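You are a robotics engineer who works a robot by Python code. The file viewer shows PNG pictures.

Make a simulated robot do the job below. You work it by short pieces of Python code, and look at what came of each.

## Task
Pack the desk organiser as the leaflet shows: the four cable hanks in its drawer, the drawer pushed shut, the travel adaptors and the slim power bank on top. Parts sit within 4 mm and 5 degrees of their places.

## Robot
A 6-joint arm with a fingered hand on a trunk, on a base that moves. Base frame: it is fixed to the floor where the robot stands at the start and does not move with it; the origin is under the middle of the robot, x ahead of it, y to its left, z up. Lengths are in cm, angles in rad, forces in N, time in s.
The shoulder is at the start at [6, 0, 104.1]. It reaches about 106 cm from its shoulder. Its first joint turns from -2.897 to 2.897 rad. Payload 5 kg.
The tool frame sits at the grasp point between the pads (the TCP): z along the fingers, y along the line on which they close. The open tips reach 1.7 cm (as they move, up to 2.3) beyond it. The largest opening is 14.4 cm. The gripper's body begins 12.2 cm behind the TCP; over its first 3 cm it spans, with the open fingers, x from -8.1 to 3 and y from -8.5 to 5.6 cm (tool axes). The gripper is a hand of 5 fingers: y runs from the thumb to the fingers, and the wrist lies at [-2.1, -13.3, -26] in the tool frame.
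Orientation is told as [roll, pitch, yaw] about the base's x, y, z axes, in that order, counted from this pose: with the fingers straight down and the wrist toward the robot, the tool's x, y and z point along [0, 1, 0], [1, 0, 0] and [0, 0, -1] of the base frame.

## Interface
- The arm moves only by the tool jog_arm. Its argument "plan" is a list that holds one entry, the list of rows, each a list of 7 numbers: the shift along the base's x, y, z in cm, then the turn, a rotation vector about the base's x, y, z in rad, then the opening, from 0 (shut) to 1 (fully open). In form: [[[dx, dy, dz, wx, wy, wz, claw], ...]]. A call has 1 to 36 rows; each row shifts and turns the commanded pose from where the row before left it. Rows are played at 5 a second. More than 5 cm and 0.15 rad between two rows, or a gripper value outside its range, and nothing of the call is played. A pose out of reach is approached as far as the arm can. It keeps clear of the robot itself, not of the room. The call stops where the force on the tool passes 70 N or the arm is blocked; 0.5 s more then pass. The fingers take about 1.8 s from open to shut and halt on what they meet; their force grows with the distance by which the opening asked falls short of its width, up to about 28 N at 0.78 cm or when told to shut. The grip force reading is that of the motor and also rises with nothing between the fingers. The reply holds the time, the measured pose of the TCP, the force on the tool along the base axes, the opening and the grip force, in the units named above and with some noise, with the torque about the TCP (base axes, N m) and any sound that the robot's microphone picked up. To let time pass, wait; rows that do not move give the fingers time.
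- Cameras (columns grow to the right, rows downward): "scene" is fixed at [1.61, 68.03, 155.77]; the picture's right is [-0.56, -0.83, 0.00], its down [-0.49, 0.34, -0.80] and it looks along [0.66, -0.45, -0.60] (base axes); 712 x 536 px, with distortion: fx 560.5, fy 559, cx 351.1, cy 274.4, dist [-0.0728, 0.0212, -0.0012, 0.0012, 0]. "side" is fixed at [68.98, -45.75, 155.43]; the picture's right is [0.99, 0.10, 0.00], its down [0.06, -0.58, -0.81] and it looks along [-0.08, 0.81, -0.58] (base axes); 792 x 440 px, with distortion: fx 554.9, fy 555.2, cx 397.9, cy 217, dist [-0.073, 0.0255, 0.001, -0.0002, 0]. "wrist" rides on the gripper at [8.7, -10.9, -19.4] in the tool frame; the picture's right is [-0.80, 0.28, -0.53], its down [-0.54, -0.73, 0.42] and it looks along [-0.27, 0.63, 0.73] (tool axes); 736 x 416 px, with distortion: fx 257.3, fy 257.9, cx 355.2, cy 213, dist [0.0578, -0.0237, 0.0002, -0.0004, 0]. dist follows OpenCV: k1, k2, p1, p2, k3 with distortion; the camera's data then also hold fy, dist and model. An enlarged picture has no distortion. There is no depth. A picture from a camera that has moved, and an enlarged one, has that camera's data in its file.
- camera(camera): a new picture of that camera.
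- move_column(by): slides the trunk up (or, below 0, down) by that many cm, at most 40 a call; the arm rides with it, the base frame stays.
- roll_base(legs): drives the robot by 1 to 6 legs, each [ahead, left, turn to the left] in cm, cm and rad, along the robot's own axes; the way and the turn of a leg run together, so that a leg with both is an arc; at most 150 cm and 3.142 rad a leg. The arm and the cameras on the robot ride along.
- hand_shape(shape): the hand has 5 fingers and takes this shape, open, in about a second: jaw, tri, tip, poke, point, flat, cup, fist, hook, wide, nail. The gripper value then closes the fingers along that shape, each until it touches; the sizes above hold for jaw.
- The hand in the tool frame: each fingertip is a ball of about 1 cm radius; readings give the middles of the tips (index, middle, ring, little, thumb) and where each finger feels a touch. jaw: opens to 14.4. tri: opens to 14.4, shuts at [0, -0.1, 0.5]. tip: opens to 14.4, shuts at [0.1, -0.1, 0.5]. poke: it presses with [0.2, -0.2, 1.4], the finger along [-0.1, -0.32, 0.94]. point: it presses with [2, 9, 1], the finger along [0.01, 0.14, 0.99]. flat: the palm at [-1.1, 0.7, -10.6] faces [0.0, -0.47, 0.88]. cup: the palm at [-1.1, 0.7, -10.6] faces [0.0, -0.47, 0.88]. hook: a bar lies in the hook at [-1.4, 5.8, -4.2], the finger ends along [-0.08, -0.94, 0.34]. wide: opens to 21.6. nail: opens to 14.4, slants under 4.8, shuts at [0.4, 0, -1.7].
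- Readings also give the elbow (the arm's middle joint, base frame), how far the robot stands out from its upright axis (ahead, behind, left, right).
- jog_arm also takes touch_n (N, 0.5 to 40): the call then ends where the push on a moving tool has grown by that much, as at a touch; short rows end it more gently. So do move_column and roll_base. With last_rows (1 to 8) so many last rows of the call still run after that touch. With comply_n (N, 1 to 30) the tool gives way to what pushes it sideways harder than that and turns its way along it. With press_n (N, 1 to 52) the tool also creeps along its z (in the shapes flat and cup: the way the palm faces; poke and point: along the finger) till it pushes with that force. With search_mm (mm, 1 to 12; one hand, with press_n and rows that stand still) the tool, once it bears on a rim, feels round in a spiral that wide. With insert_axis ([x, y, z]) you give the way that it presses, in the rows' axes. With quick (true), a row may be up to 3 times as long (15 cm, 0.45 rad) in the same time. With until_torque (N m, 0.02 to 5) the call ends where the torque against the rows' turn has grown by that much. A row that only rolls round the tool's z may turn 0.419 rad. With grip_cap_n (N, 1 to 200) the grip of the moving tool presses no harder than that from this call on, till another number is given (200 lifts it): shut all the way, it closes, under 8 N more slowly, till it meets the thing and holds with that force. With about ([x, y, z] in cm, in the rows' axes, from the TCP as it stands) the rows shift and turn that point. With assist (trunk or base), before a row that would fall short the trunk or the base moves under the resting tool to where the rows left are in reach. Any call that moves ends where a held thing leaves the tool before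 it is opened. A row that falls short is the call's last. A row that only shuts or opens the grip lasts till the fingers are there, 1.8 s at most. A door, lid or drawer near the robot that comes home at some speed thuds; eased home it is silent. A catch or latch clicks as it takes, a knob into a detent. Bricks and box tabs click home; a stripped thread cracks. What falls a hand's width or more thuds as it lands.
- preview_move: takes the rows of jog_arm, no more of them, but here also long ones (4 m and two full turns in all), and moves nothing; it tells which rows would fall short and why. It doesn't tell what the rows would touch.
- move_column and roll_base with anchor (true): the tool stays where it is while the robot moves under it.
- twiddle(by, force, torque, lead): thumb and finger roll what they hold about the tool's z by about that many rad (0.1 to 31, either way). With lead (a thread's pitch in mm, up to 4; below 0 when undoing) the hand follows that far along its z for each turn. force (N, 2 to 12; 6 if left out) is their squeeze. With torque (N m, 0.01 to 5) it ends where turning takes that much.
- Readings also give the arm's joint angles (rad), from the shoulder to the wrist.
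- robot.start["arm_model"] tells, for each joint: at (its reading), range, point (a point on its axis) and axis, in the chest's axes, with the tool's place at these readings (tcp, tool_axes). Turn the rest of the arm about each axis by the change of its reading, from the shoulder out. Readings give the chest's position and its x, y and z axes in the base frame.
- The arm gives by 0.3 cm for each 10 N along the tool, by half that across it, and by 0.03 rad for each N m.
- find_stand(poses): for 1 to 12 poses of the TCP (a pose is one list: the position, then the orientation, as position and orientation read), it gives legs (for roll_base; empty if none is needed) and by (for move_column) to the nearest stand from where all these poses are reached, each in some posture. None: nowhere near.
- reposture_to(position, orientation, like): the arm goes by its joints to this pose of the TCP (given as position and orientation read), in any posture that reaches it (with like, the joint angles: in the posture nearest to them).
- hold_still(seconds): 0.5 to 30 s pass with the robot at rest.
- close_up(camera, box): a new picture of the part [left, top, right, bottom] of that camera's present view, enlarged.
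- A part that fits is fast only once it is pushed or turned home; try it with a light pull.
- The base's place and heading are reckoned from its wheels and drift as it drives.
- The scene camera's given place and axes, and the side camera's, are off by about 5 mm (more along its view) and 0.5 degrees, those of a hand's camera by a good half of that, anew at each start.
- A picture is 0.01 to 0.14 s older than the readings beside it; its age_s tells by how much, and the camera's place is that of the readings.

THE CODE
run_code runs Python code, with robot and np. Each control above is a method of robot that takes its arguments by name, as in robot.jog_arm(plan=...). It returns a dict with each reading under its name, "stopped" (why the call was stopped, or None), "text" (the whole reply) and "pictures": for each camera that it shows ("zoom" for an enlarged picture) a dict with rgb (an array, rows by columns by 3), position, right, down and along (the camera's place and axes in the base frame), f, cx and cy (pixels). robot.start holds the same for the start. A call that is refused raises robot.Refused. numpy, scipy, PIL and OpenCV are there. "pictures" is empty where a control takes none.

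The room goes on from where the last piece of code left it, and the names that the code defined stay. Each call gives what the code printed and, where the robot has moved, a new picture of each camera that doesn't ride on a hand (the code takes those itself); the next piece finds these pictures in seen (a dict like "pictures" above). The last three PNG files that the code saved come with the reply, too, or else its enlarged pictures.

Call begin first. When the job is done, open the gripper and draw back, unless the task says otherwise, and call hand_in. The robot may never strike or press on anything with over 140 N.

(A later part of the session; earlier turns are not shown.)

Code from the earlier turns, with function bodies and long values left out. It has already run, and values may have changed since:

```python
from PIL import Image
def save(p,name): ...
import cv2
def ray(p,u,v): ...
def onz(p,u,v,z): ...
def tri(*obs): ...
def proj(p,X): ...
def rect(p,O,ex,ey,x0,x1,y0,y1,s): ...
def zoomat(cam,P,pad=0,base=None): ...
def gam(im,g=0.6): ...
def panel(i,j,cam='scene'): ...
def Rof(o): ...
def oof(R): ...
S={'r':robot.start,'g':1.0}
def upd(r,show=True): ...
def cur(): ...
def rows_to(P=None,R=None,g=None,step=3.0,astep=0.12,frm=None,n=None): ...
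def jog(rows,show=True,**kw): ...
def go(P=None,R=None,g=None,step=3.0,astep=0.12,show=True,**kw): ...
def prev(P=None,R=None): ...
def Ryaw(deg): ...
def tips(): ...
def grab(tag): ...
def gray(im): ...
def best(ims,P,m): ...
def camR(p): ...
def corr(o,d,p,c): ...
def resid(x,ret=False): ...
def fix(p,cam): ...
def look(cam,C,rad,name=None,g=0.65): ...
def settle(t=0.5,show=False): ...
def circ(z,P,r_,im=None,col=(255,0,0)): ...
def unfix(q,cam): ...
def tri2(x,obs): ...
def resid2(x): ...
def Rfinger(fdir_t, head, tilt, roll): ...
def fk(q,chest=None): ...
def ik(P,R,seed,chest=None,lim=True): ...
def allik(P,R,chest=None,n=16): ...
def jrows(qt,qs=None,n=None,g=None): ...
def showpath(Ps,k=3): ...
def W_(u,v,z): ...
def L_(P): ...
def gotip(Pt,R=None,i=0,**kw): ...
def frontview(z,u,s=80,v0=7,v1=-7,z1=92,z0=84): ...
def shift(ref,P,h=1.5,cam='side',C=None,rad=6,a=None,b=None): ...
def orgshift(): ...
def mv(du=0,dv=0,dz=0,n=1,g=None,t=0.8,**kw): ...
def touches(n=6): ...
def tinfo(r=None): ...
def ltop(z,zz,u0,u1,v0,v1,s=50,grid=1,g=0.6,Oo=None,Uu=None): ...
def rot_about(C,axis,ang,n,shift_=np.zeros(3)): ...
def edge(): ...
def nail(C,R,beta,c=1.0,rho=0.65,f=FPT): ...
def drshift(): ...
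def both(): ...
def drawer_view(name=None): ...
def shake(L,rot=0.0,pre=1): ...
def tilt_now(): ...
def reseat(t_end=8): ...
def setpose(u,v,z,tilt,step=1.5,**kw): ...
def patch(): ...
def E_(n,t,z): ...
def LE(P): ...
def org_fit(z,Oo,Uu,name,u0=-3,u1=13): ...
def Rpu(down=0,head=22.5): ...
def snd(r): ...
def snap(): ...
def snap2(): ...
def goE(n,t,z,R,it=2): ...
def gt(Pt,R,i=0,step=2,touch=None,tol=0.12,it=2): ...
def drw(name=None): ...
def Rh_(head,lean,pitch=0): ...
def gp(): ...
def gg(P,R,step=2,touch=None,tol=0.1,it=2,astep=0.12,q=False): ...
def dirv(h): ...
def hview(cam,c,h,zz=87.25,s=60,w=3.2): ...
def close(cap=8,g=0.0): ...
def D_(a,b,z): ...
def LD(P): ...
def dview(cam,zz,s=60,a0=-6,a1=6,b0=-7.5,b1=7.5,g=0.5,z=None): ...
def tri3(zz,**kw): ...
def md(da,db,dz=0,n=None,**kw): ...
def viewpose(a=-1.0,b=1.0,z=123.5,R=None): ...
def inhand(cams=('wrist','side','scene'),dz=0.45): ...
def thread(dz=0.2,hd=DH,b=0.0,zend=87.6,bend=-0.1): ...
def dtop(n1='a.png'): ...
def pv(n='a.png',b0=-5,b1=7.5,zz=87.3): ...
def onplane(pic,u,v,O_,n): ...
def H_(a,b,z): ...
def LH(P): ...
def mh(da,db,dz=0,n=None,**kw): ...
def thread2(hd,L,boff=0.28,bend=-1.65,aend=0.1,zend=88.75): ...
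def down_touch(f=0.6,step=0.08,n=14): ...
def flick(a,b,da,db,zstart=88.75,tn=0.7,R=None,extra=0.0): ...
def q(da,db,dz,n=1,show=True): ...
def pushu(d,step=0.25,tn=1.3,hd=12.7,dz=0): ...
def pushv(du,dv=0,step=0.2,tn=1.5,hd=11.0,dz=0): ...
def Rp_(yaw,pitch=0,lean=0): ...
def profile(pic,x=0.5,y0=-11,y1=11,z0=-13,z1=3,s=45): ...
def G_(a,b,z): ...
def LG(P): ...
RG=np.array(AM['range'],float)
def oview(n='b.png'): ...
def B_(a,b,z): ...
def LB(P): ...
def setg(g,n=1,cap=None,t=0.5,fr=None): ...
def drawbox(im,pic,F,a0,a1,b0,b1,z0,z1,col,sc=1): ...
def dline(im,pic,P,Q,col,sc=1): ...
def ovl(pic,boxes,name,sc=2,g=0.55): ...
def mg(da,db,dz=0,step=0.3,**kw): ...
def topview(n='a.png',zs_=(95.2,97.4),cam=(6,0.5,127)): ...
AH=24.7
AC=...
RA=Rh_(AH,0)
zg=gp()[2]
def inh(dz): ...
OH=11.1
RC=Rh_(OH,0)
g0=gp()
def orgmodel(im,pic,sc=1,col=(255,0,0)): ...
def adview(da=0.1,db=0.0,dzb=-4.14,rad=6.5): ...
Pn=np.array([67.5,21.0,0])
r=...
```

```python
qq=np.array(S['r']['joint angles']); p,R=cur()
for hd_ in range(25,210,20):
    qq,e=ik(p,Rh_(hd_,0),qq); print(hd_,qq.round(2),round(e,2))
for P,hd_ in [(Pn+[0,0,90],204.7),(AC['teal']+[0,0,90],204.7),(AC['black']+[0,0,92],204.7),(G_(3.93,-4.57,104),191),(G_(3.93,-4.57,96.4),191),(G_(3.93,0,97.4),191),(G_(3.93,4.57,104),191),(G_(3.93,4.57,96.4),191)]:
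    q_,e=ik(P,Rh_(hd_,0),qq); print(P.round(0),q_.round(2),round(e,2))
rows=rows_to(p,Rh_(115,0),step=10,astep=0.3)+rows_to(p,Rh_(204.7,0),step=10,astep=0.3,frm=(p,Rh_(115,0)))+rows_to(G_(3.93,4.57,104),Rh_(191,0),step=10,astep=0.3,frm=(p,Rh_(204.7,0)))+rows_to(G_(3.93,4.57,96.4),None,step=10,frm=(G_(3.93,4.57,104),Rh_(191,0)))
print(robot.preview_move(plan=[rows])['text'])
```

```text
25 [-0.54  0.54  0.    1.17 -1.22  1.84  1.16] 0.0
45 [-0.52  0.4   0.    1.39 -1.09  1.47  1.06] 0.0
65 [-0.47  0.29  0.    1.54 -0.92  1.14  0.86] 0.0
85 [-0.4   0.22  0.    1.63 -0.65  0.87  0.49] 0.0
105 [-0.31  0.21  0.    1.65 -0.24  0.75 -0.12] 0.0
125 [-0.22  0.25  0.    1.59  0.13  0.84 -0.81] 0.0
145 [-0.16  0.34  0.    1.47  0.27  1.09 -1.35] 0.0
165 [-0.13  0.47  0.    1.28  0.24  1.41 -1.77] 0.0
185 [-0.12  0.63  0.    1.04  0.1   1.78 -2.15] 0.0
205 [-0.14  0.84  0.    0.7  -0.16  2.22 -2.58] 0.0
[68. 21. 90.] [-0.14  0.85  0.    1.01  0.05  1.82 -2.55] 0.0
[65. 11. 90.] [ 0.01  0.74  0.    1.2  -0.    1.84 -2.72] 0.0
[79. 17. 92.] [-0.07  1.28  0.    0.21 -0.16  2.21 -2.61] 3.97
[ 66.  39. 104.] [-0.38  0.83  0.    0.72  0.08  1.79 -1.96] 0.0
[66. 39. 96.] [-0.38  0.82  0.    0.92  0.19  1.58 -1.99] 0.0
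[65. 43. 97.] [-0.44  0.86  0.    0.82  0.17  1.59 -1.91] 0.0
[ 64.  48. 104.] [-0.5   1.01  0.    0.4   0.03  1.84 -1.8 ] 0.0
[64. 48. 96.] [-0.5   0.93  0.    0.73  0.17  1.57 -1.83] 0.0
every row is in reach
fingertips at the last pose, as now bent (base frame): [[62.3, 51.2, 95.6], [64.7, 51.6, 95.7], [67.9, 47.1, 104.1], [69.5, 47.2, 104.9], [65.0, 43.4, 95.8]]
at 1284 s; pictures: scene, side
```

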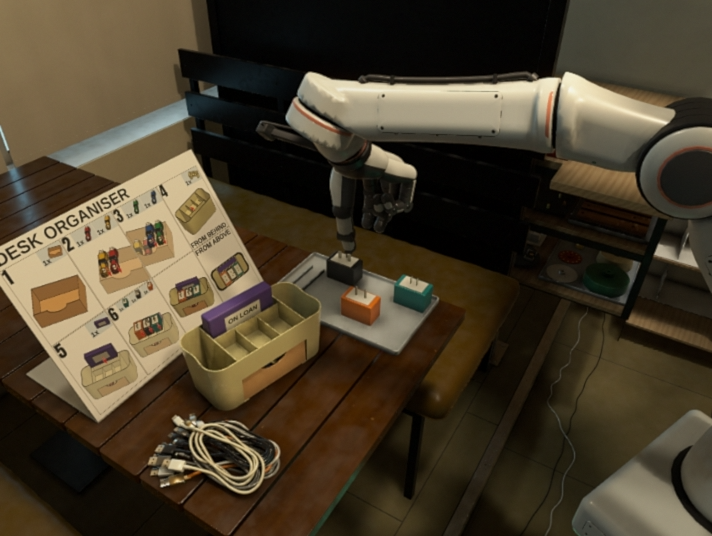

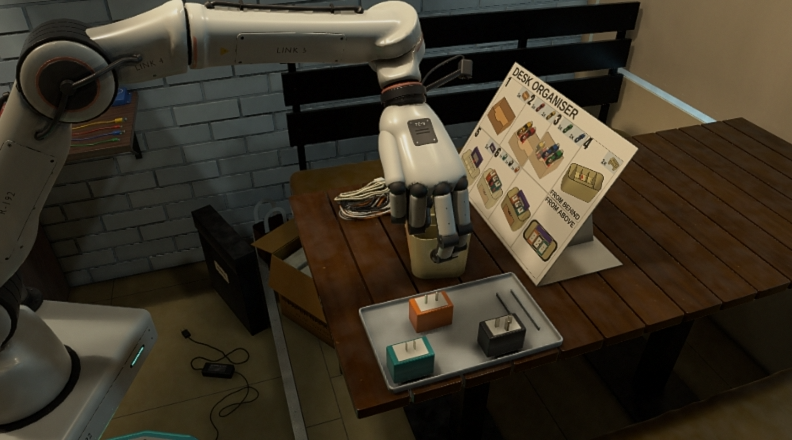

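```python
Hc=AC['black']; h=AH
gg(H_(0,0.2,99),RA,step=2.5,it=1)
gg(H_(-0.1,0.25,94),RA,step=2,it=2)
st=gg(H_(-0.1,0.25,89.4),RA,step=0.8,touch=1.5,it=2)
print(LH(gp()))
setg(0.0,4,cap=4); setg(0.0,1,cap=12)
zg=gp()[2]; g0=gp()
jog([[0,0,0.4,0,0,0,0]]*2,show=False); r=settle(0.6); print(r['width'],r['mean force'],r['wrist_torque'])
Image.fromarray(inh(90.37-zg)).save('a.png')
Pb=np.array([72.4,14.0,0])
gg(Pb+[0,0,zg+0.8],RA,step=1.2,touch=2,it=2)
for k in range(12):
    jog([[0,0,-0.12,0,0,0,0]],show=False); r=settle(0.5)
    if r['mean force'][2]>0.1: break
print(gp(),r['mean force'])
setg(0.32,2); setg(0.42,1)
jog([[0,0,2,0,0,0,S['g']]]*7,show=False); settle()
```

```text
gp [79.11 17.37 98.87] local [ 12.77 -27.87  98.87] F [0.21, -0.01, -0.25] w 5.79
gp [79.23 17.35 93.93] local [ 12.88 -27.92  93.93] F [-0.22, 0.02, -0.28] w 5.79
STOP stopped in row 5: the force on the tool changed by as much as was asked; the commanded pose now lies on the row's line, as far along as the tool got
gp [79.05 17.07 91.2 ] local [ 12.65 -28.15  91.2 ] F [0.04, -0.3, 0.92] w 6.03
[-0.23  0.12 91.2 ]
g 0.0 w 0.0 gf 3.9 F [0.16, 0.11, 0.64] T [0.0, -0.02, -0.01] ft [[1.3, 0.53, 0.51], [-1.22, 0.51, 0.48], [0.02, -0.85, 0.4]] touch None
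g 0.0 w 0.0 gf 11.7 F [-0.27, -0.09, -0.21] T [-0.01, 0.0, 0.03] ft [[1.2, 0.51, 0.59], [-1.33, 0.53, 0.48], [-0.04, -0.75, 0.43]] touch None
0.0 [0.01, -0.09, -0.02] [0.01, -0.01, -0.01]
gp [72.39 14.02 91.99] local [  5.49 -29.71  91.99] F [0.39, 0.09, 0.03] w 0.0
[72.33929492 13.93981115 91.839961  ] [-0.45, 0.06, 0.11]
g 0.32 w 4.76 gf 0.0 F [0.36, -0.08, 0.05] T [-0.01, 0.01, 0.0] ft [[1.23, 3.27, 0.54], [-1.22, 3.35, 0.48], [-0.02, -3.51, 0.33]] touch None
g 0.42 w 6.06 gf 0.0 F [0.05, 0.07, -0.22] T [-0.01, -0.05, -0.01] ft [[1.28, 4.03, 0.59], [-1.15, 3.98, 0.44], [0.05, -4.14, 0.38]] touch [None, None, None, None, [0.02, -5.09, 0.62]]
at 1314 s; pictures: scene, side, a.png
```

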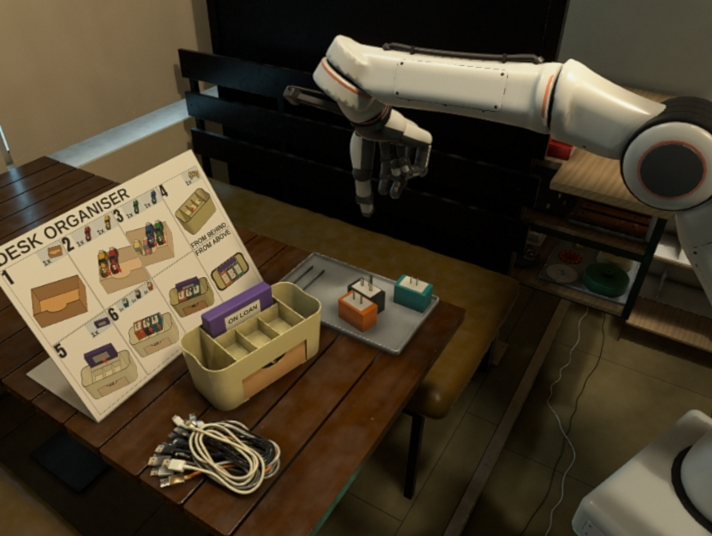

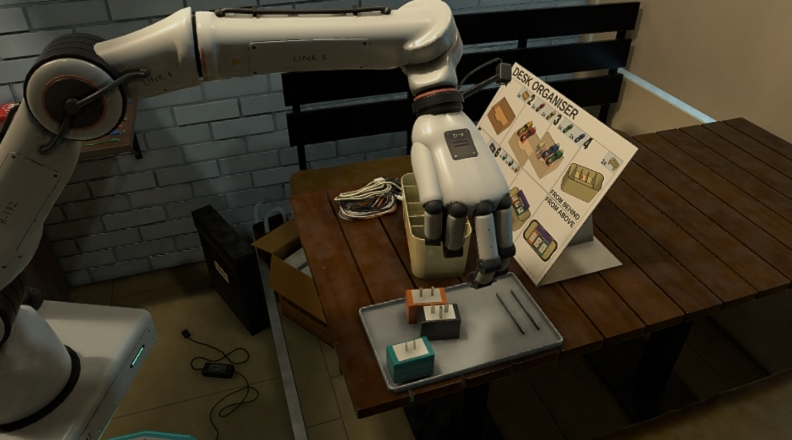

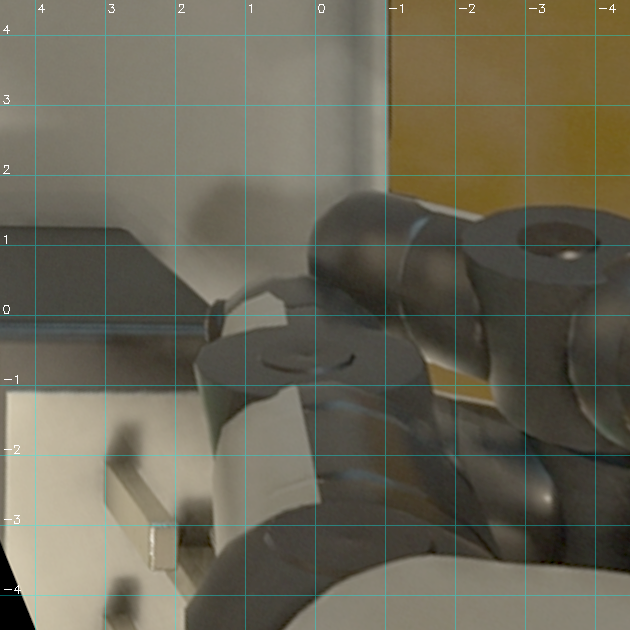

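```python
r=settle(); print(r['text'])
print(AC, Hc, h, AH)
for c in ('side','scene'):
    z=look(c,[72,16,96],16); im=gam(z['rgb'],0.6).copy()
    for t in tips():
        u,v=proj(z,np.array([t]))[0]; cv2.circle(im,(int(u),int(v)),4,(0,255,0),1)
    for k in AC:
        u,v=proj(z,np.array([AC[k]+[0,0,90.37]]))[0]; cv2.circle(im,(int(u),int(v)),4,(255,0,255),2)
    Image.fromarray(im).save('a.png' if c=='side' else 'b.png')
```

```text
clock: 1314.3
position: [72.68, 13.88, 106.3]
orientation: [0.0, -0.002, -1.139]
ft_force: [-0.2, 0.2, -1.0]
mean force: [0.2, 0.19, 0.06]
wrist_torque: [-0.02, 0.01, -0.03]
width: 6.12
grip_force: 0.0
shape: tri
fingertips: [[1.28, 4.03, 0.59], [-1.15, 3.98, 0.44], [-3.48, -1.01, -7.79], [-5.1, -1.14, -8.84], [0.05, -4.14, 0.38]]
joint angles: [-0.401, 0.585, 0.0, 1.056, -1.215, 1.808, 1.025]
elbow: [26.75, 8.86, 131.38]
trunk travel left (down, up): [-45.0, 14.0]
robot x, y, heading: [0.06, 0.18, -0.004]
stands out: [78.3, 31.9, 31.9, 31.9]
chest position: [0.09, 0.09, 103.93]
chest axes: [[1.0, 0.0, -0.0014], [0.0, 1.0, -0.001], [0.0014, 0.001, 1.0]]
{'teal': array([64.94791639, 10.53279227,  0.        ]), 'orange': array([67.59085082, 21.04178671,  0.        ]), 'black': array([79.31303622, 17.06034075,  0.        ])} [79.31303622 17.06034075  0.        ] 24.7 24.7
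at 1314 s; pictures: scene, side, a.png, b.png
```

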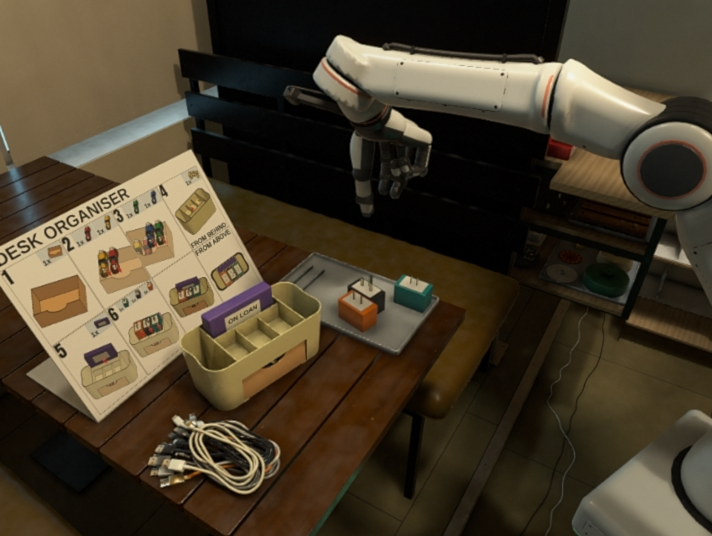

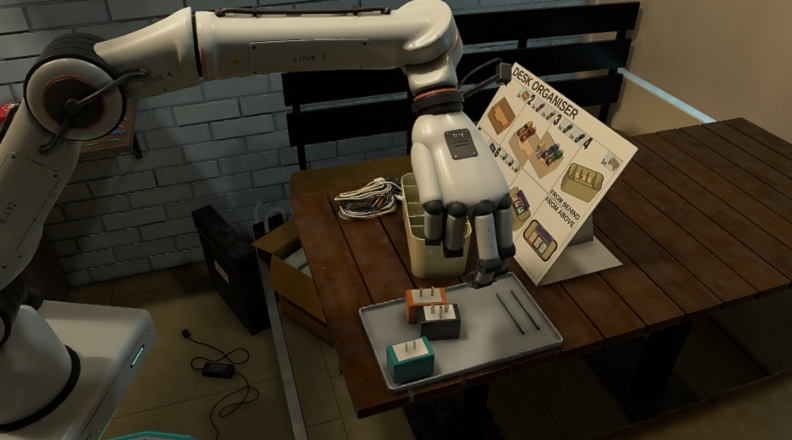

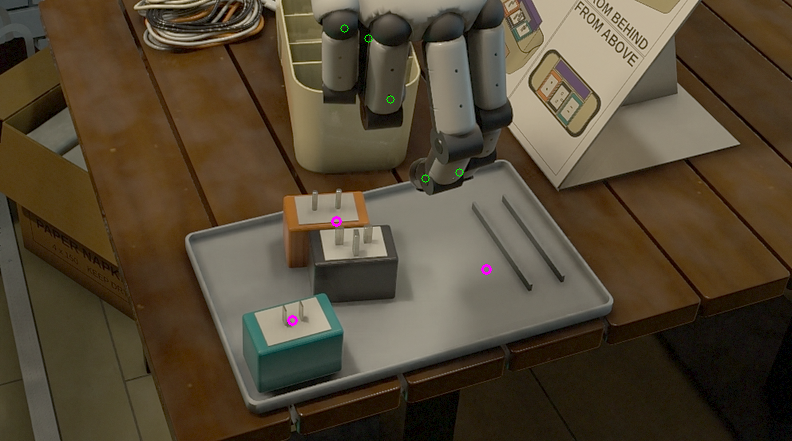

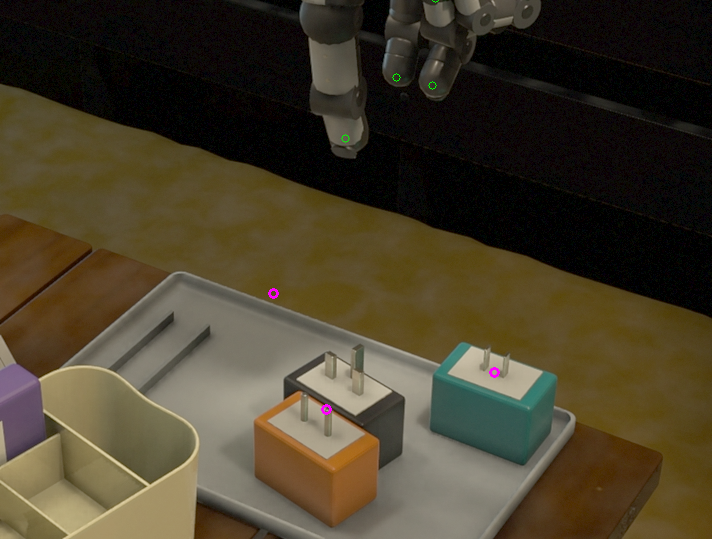

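```python
gg(np.array([68,18,105]),Rh_(110,0),step=3,it=1)
gg(np.array([68,20,104]),Rh_(195,0),step=3,it=1)
print(S['r']['joint angles'])
Tc=np.array([67.5,19.5,0])
Image.fromarray(np.hstack([ltop(look(c,Tc+[0,0,90],8),90.37,-6.5,6.5,-6.5,6.5,45,1,0.55,Tc,dirv(12)) for c in ('side','scene','wrist')])).save('a.png')
```

```text
gp [ 67.74  18.14 105.19] local [  1.82 -24.7  105.19] F [0.39, 0.04, 0.28] w 6.13
gp [ 67.86  19.99 103.96] local [  2.34 -22.91 103.96] F [-0.01, 0.25, -0.19] w 6.13
[-0.113, 0.742, 0.0, 0.848, -0.038, 2.028, -2.379]
at 1321 s; pictures: scene, side, a.png
```

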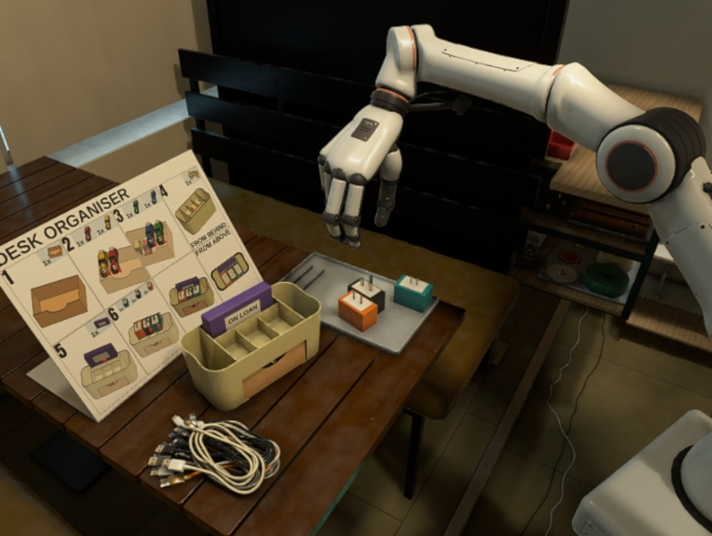

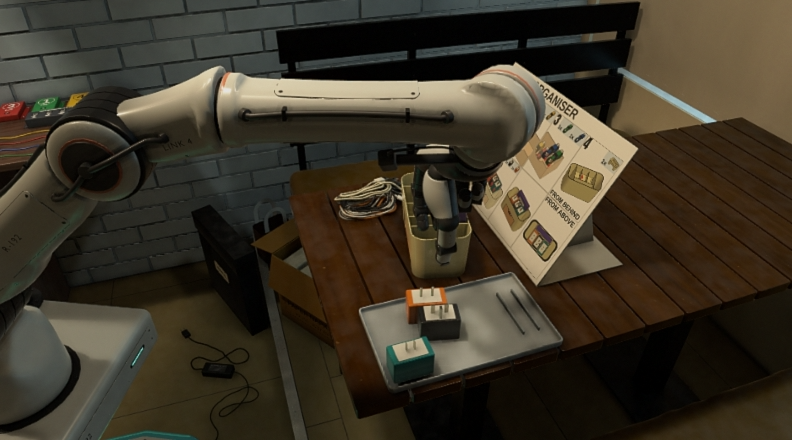

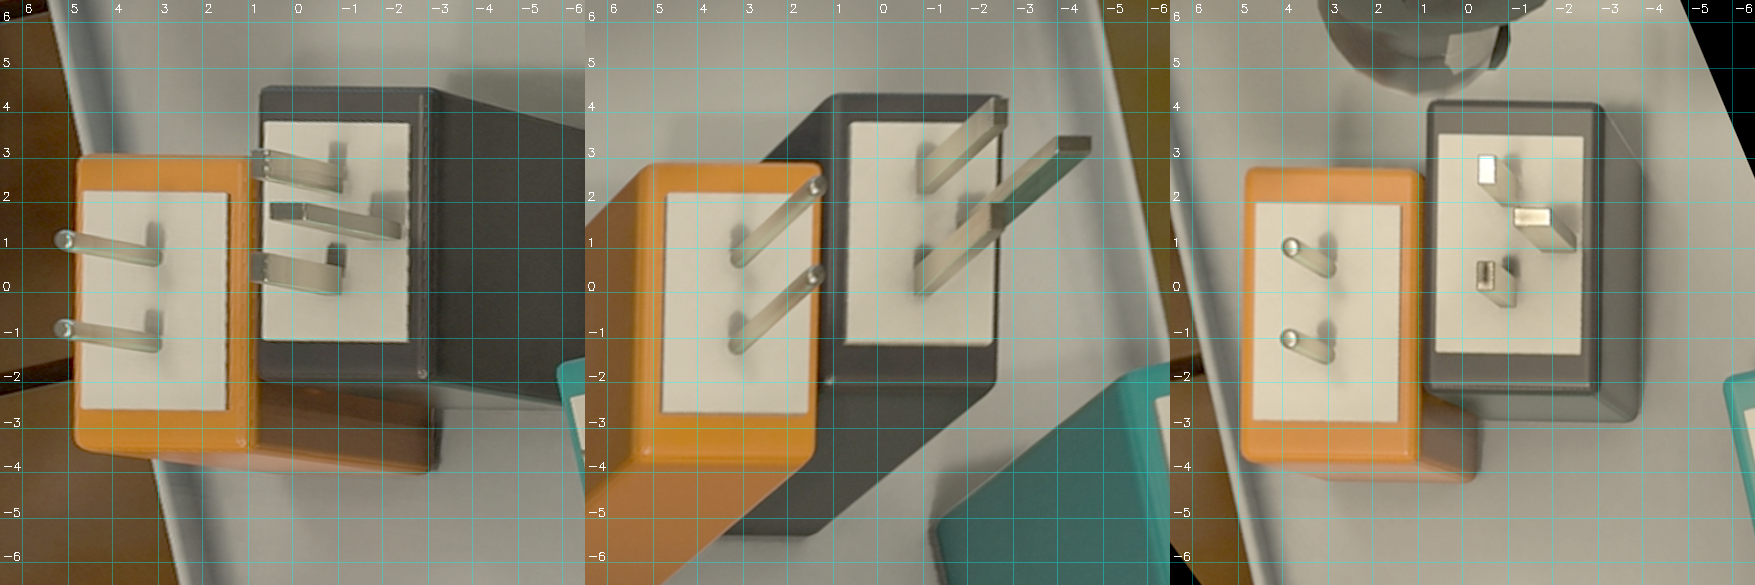

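```python
h=11.4; Hc=Tc+1.27*dirv(12)-1.0*dirv(102)
AC['orange']=Tc-0.28*dirv(12)+3.03*dirv(102)
RN=Rh_(h+180,0)
go(g=0.19,show=False)
gg(H_(0,-0.68,96),RN,step=2,it=2)
st=gg(H_(0,-0.68,93.4),RN,step=0.8,touch=2.5,it=2)
st=st or gg(H_(0,-0.68,91.8),RN,step=0.4,touch=2.5,it=2)
print(st,LH(tips()[[0,1,4]]),S['r'].get('touch'))
zw=look('wrist',H_(0,0,91.5),5); Image.fromarray(ltop(zw,91.8,-4,4,-5,5,80,1,0.55,Hc,dirv(h))).save('a.png')
z=look('side',H_(0,0,91.5),5,'b.png',g=0.55); z=look('scene',H_(0,0,91.5),5,'c.png',g=0.55)
```

```text
gp [69.16 18.06 96.01] local [  3.2  -25.07  96.01] F [-0.13, -0.18, -0.05] w 2.86
gp [69.22 18.28 93.24] local [  3.29 -24.87  93.24] F [0.17, 0.06, -0.07] w 2.86
gp [69.17 18.1  91.88] local [  3.21 -25.03  91.88] F [-0.18, -0.01, 0.22] w 2.86
None [[-1.22  1.74 91.75]
 [ 1.41  1.71 91.94]
 [ 0.12 -3.13 91.96]] None
at 1331 s; pictures: scene, side, a.png, b.png, c.png
```

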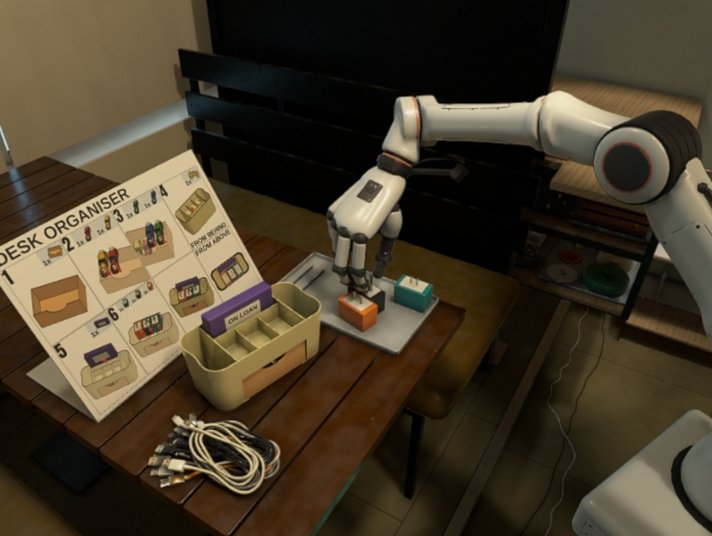

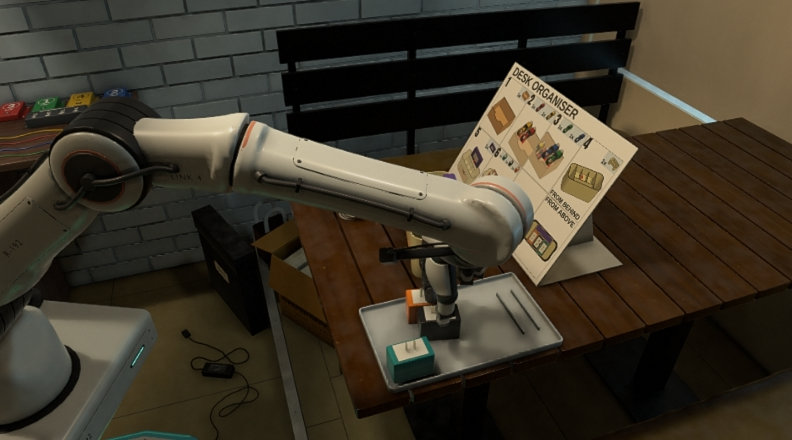

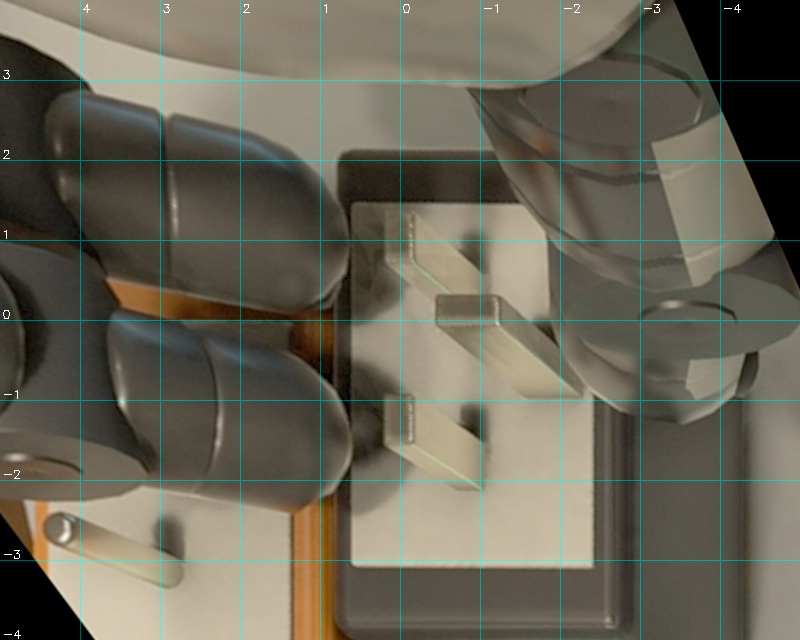

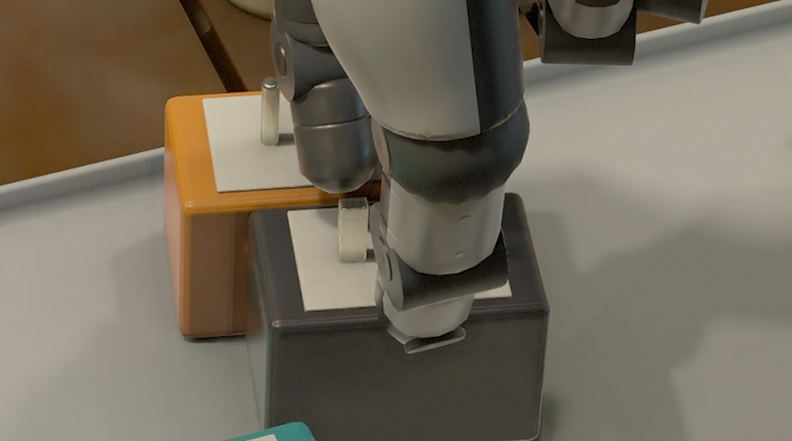

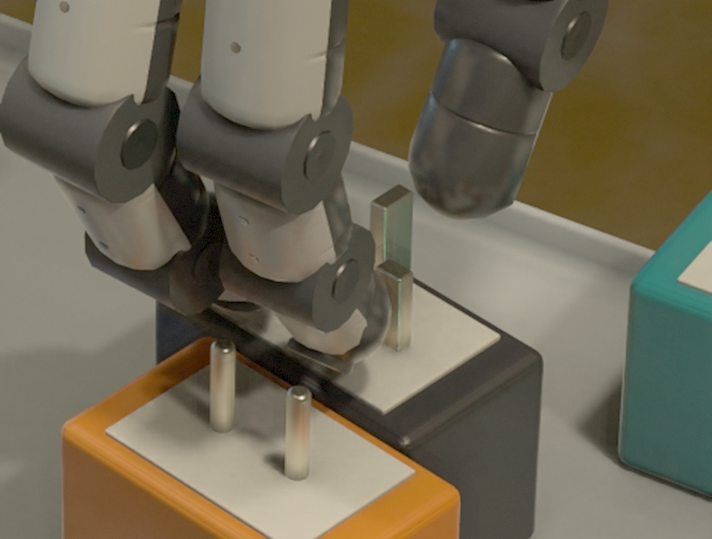

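```python
mh(0,-0.1,-0.1)
setg(0.15,1,cap=3); setg(0.06,3,cap=3)
if S['r']['width']>1.0:
    setg(0.06,1,cap=8)
    zg=gp()[2]
    jog([[0,0,0.25,0,0,0,S['g']]]*4,show=False); r=settle(0.8); print(r['width'],r['mean force'],r['wrist_torque'],r.get('touch'))
zw=look('wrist',H_(0,0,92),5); Image.fromarray(ltop(zw,91.37,-4,4,-5,5,80,1,0.55,Hc,dirv(h))).save('a.png')
z=look('side',H_(0,0,90.5),6,'b.png',g=0.55); z=look('scene',H_(0,0,91.5),6,'c.png',g=0.55)
```

```text
gp [-0.1  -0.8  91.75] [0.02, -0.17, -0.21] None None
g 0.15 w 2.27 gf 0.1 F [-0.08, 0.05, -0.23] T [-0.01, 0.01, 0.0] ft [[1.34, 2.09, 0.58], [-1.15, 2.15, 0.53], [-0.01, -2.24, 0.37]] touch None
g 0.06 w 1.57 gf 3.3 F [0.2, 0.28, 0.04] T [-0.03, -0.01, -0.01] ft [[1.35, 1.79, 0.5], [-1.2, 1.84, 0.48], [-0.03, -1.74, 0.38]] touch [[1.24, 0.94, 0.58], [-1.18, 0.91, 0.54], None, None, [0.01, -0.77, 0.42]]
g 0.06 w 1.58 gf 7.8 F [0.28, -0.04, -0.08] T [-0.02, -0.01, -0.05] ft [[1.22, 1.74, 0.52], [-1.26, 1.7, 0.45], [0.05, -1.72, 0.41]] touch [[1.18, 0.99, 0.65], [-1.28, 0.86, 0.63], None, None, [0.01, -0.81, 0.42]]
1.57 [-0.25, 0.01, -1.04] [0.01, 0.0, 0.02] [[1.32, 0.91, 0.71], [-1.18, 0.85, 0.67], None, None, [0.16, -0.78, 0.37]]
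at 1339 s; pictures: scene, side, a.png, b.png, c.png
```

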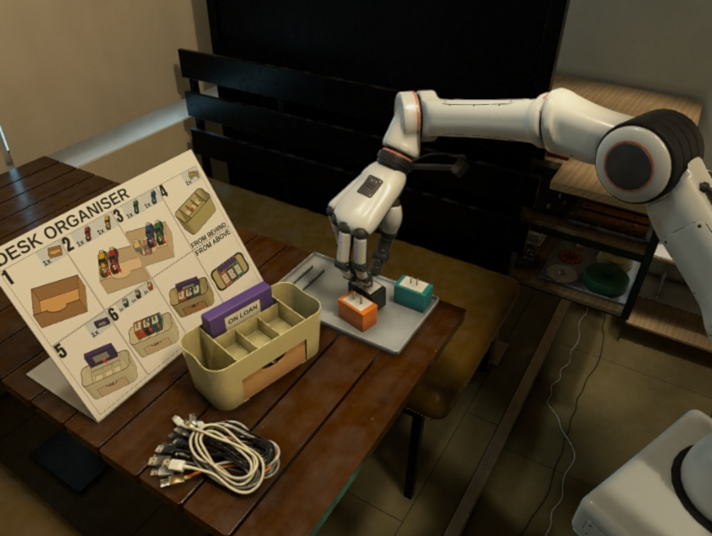

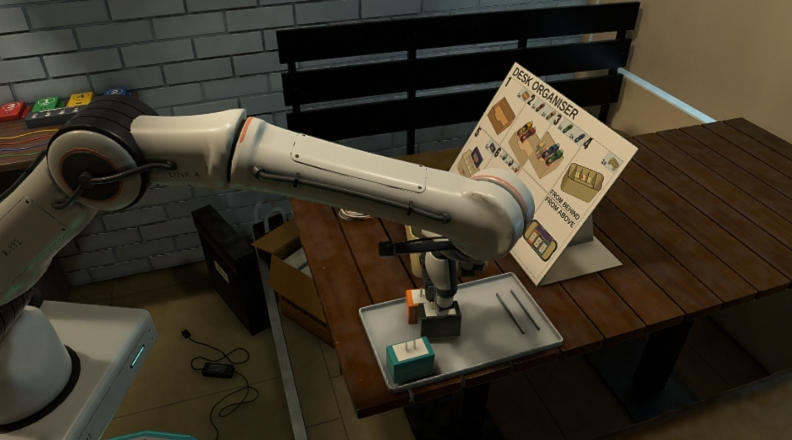

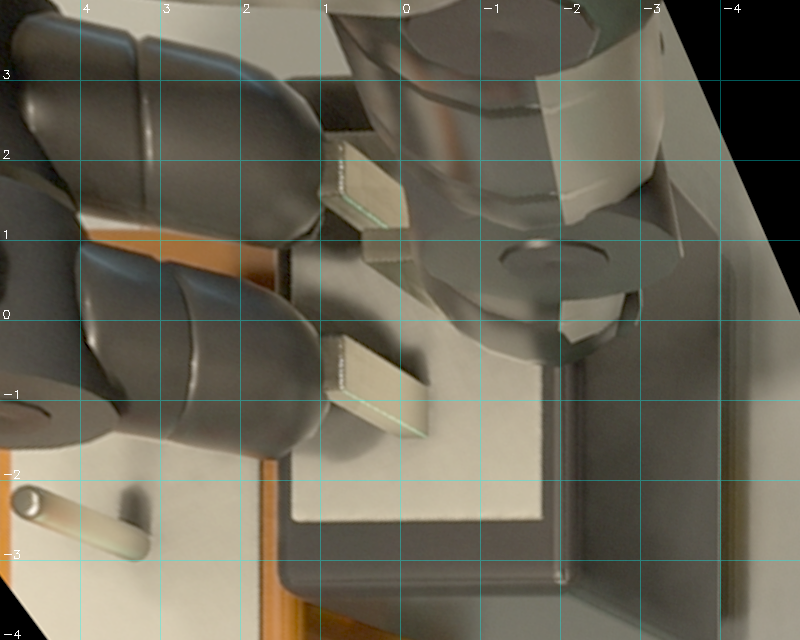

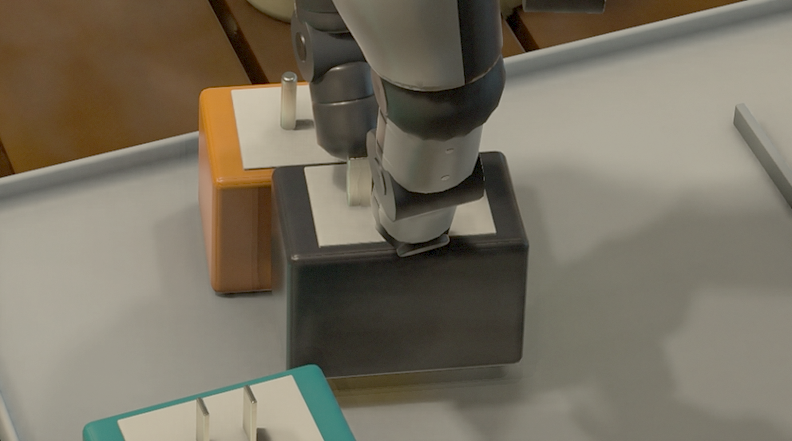

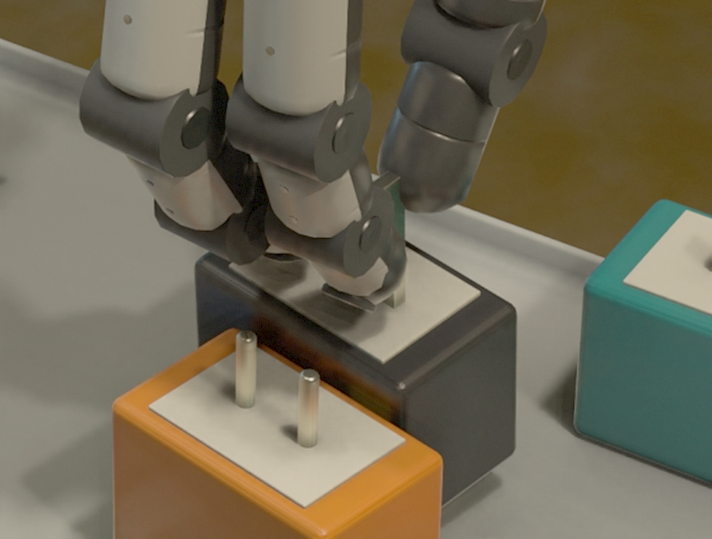

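```python
def setdown(n=14,f=0.0,step=0.1):
    for k in range(n):
        jog([[0,0,-step,0,0,0,S['g']]],show=False); r=settle(0.6)
        if r['mean force'][2]>f: break
    print('down at',gp().round(2),r['mean force'],k)
mh(0.8,-0.8,n=3); mh(2.2,-3.7,n=8)
z=look('scene',gp()-[0,0,3],6,'b.png',g=0.55); z=look('side',gp()-[0,0,3],6,'c.png',g=0.55)
mh(0,0,-0.6); setdown(f=0.2)
gB=gp()
setg(0.15,1); setg(0.2,1)
jog([[0,0,1.0,0,0,0,S['g']]]*3+[[0,0,2,0,0,0,S['g']]]*2,show=False); settle()
AC['black']=np.array([gB[0],gB[1],0])+0.7*dirv(h+90)
Hc=AC['orange']
go(g=0.38,show=False)
gg(H_(0,0,97),RN,step=2,it=1)
gg(H_(0,0,93.5),RN,step=1.5,it=2)
zw=look('wrist',H_(0,-2,90),8); Image.fromarray(ltop(zw,90.37,-5,7,-10,5,60,1,0.55,Hc,dirv(h))).save('a.png')
```

```text
gp [ 0.76 -1.46 92.91] [0.33, 0.04, -1.2] [[1.36, 0.89, 0.7], [-1.18, 0.88, 0.71], None, None, [0.09, -0.77, 0.35]] None
gp [ 2.88 -5.16 92.98] [-0.22, 0.13, -1.34] [[1.16, 0.84, 0.78], [-1.28, 0.88, 0.8], None, None, [0.17, -0.81, 0.49]] None
gp [ 2.91 -5.15 92.19] [-0.74, 0.11, -1.31] [[1.22, 0.93, 0.79], [-1.24, 0.88, 0.77], None, None, [0.09, -0.77, 0.43]] None
down at [72.83 14.14 92.21] [0.2, -0.3, 1.03] 0
g 0.15 w 1.89 gf 0.0 F [0.0, -0.41, -0.23] T [-0.04, 0.01, -0.04] ft [[1.19, 1.94, 0.56], [-1.27, 2.01, 0.58], [0.02, -2.1, 0.41]] touch None
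g 0.2 w 2.79 gf 0.1 F [-0.04, 0.18, -0.11] T [-0.01, -0.03, -0.03] ft [[1.24, 2.45, 0.61], [-1.23, 2.55, 0.54], [-0.06, -2.61, 0.36]] touch None
gp [66.96 22.33 97.1 ] local [  1.95 -20.44  97.1 ] F [0.42, 0.06, -0.02] w 5.1
gp [66.64 22.38 93.51] local [  1.65 -20.31  93.51] F [0.5, -0.01, 0.28] w 5.1
at 1356 s; pictures: scene, side, b.png, c.png, a.png
```

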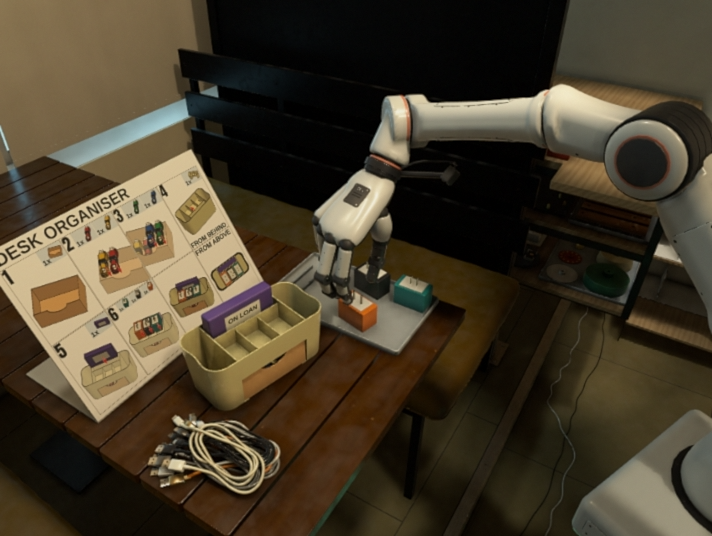

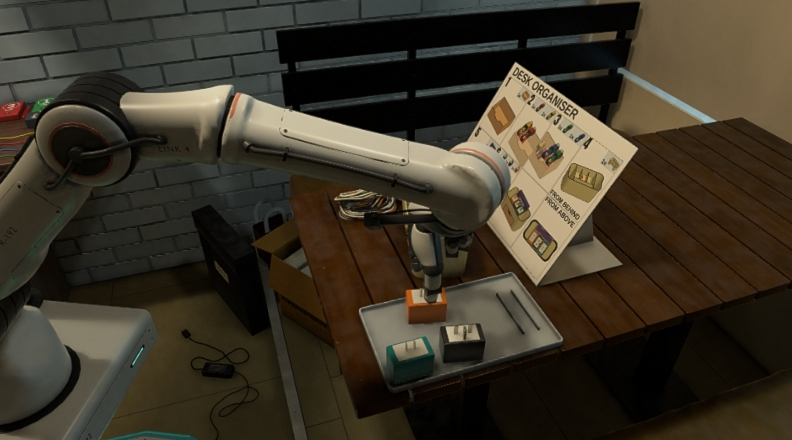

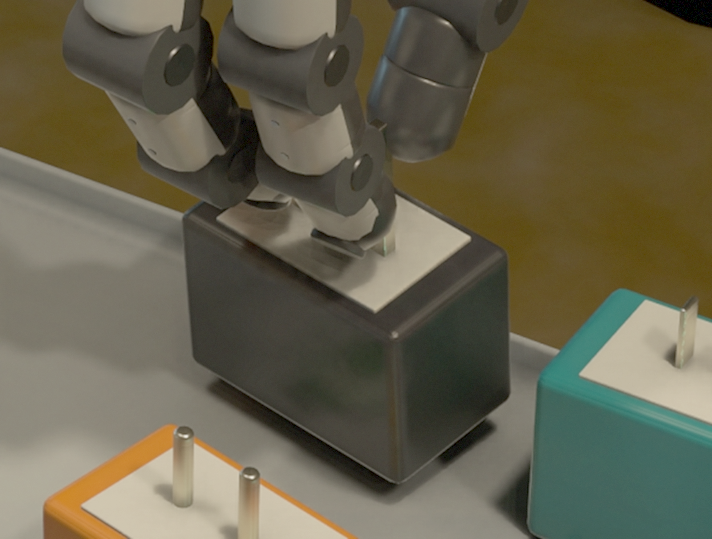

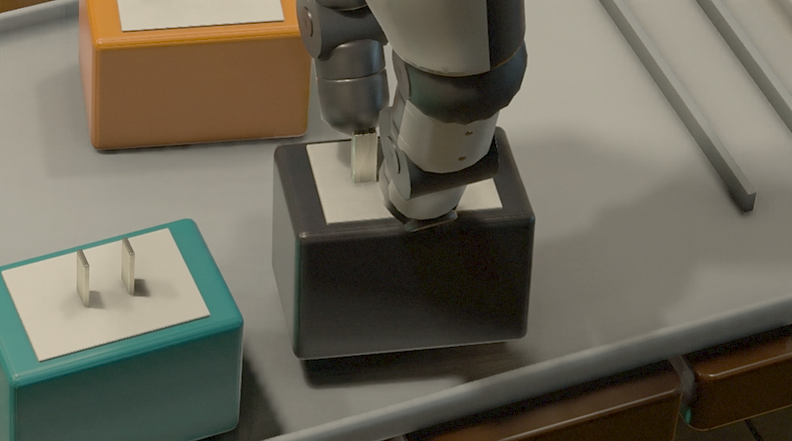

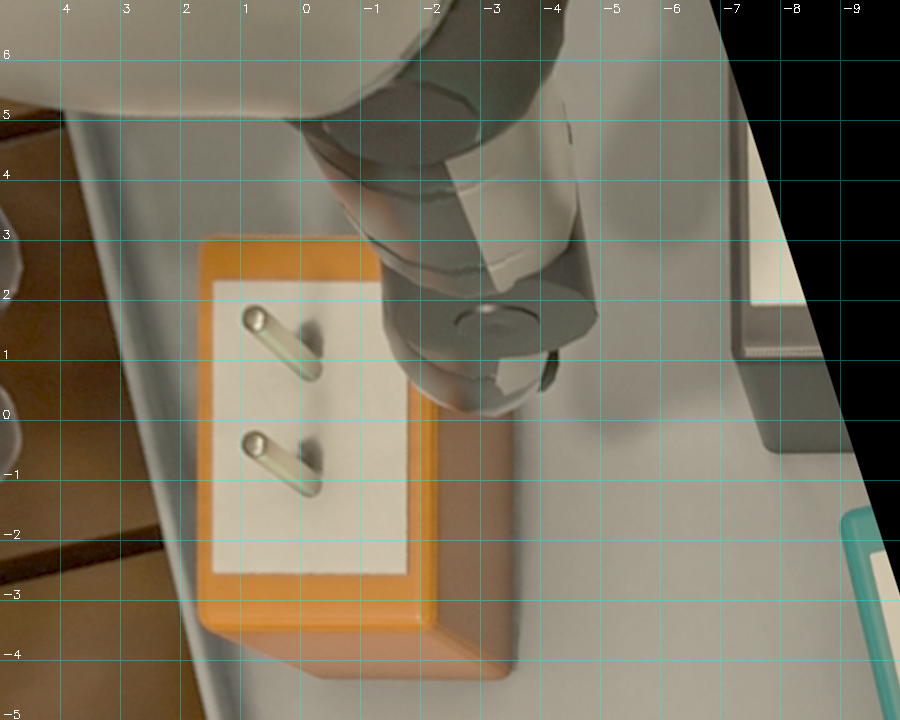

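```python
def desc(P,R,step=0.8,tn=2.5):
    for k in range(3):
        st=gg(P,R,step=step,touch=tn,it=2)
        if not st: return True
        r=settle(0.6)
        if r.get('touch') or np.linalg.norm(r['mean force'])>1.3: print('contact',r.get('touch'),r['mean force']); return False
    return False
if desc(H_(-0.05,-0.05,89.55),RN):
    print(LH(gp()))
    setg(0.0,4,cap=4); setg(0.0,1,cap=12)
    zg=gp()[2]
    if S['r']['width']>3:
        jog([[0,0,0.4,0,0,0,0]]*4+[[0,0,1.5,0,0,0,0]]*4,show=False); r=settle(0.8); print(r['width'],r['mean force'],r['wrist_torque'],r.get('touch'))
        Image.fromarray(inh(90.37-zg)).save('a.png')
z=look('scene',gp()-[0,0,1],7,'b.png',g=0.55); z=look('side',gp()-[0,0,1],7,'c.png',g=0.55)
```

```text
gp [66.57 22.45 89.5 ] local [  1.6  -20.24  89.5 ] F [-0.1, 0.07, 0.01] w 5.1
[-0.01  0.04 89.5 ]
g 0.0 w 3.59 gf 4.1 F [-0.44, 0.11, -0.09] T [-0.01, -0.01, 0.0] ft [[1.12, 2.62, 0.5], [-1.2, 2.73, 0.51], [-0.02, -3.16, 0.41]] touch [[1.2, 1.88, 0.57], [-1.17, 1.9, 0.54], None, None, [-0.04, -2.02, 0.34]]
g 0.0 w 3.47 gf 12.0 F [0.14, 0.23, -0.21] T [0.01, 0.02, -0.02] ft [[1.32, 2.63, 0.62], [-1.36, 2.63, 0.59], [0.03, -3.07, 0.36]] touch [[1.27, 1.88, 0.63], [-1.34, 1.93, 0.44], None, None, [-0.01, -2.13, 0.37]]
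3.47 [0.03, 0.0, -1.1] [0.01, -0.01, 0.0] [[1.31, 1.88, 0.59], [-1.31, 1.84, 0.5], None, None, [-0.03, -2.17, 0.43]]
at 1366 s; pictures: scene, side, a.png, b.png, c.png
```

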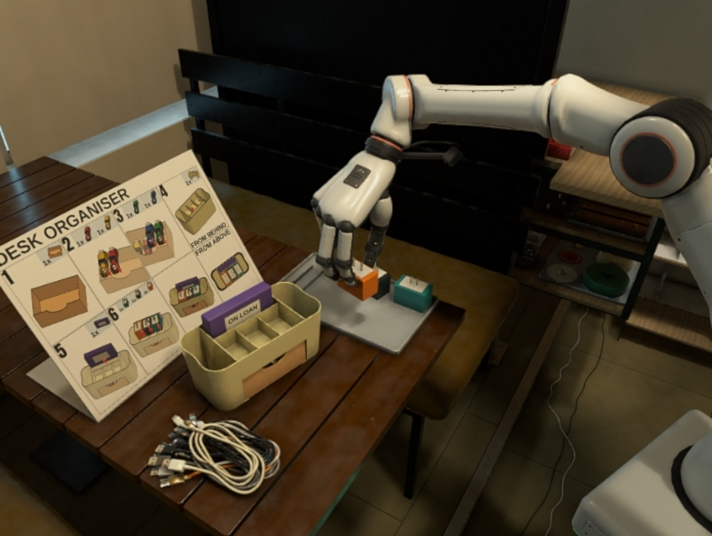

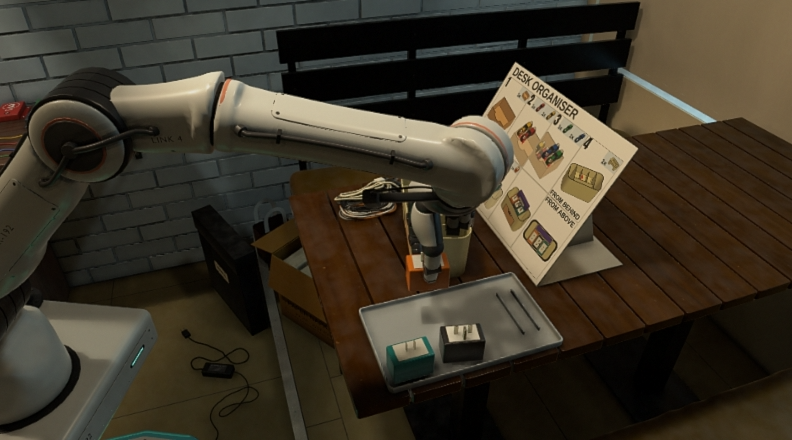

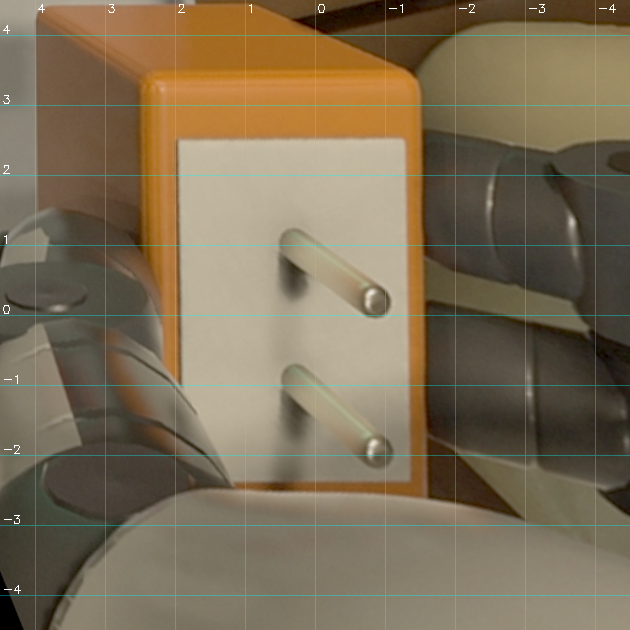

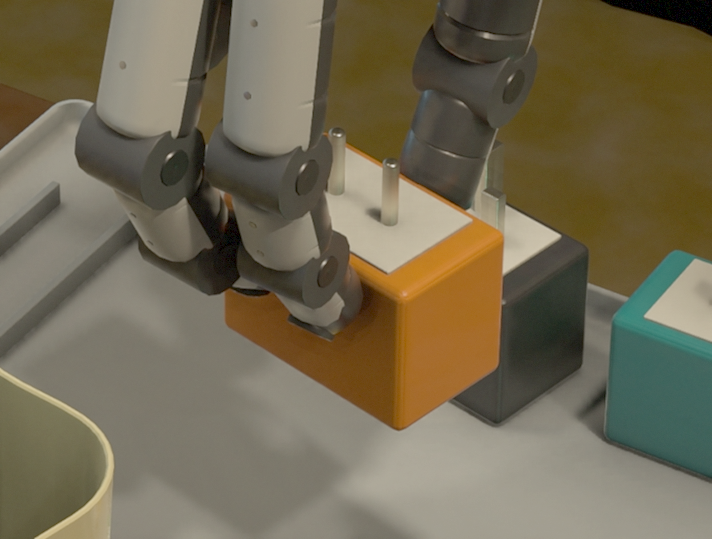

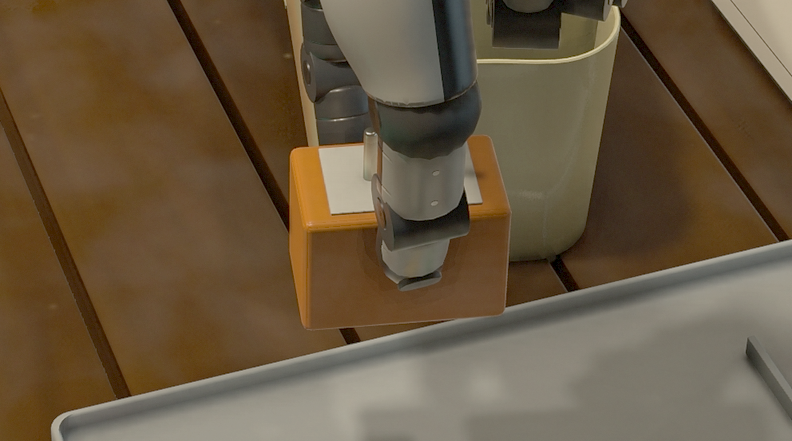

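```python
RC=Rh_(OH+180-0.4,0)
g0=gp()
gg(np.array([g0[0],g0[1],102.3]),RN,step=2.5,it=1)
gg(G_(3.9,4.4,102.0),RC,step=2.5,it=1)
desc(G_(3.95,4.4,99.7),RC,step=0.8)
print(LG(gp()),S['r']['joint angles'],S['r']['orientation'])
adview(0.0,-0.14,-4.1)
```

```text
gp [ 66.59  22.67 102.39] local [  1.66 -20.02 102.39] F [0.17, 0.36, -0.76] w 3.47
gp [ 64.22  47.04 102.03] local [  4.53   4.29 102.03] F [-0.26, 0.01, -0.93] w 3.31
gp [64.47 47.25 99.76] local [ 4.83  4.45 99.76] F [0.38, -0.02, -0.77] w 3.32
[ 4.04  4.28 99.76] [-0.503, 0.934, 0.0, 0.621, 0.113, 1.674, -1.815] [0.0, 0.003, 1.759]
at 1374 s; pictures: scene, side, a.png, b.png, c.png
```

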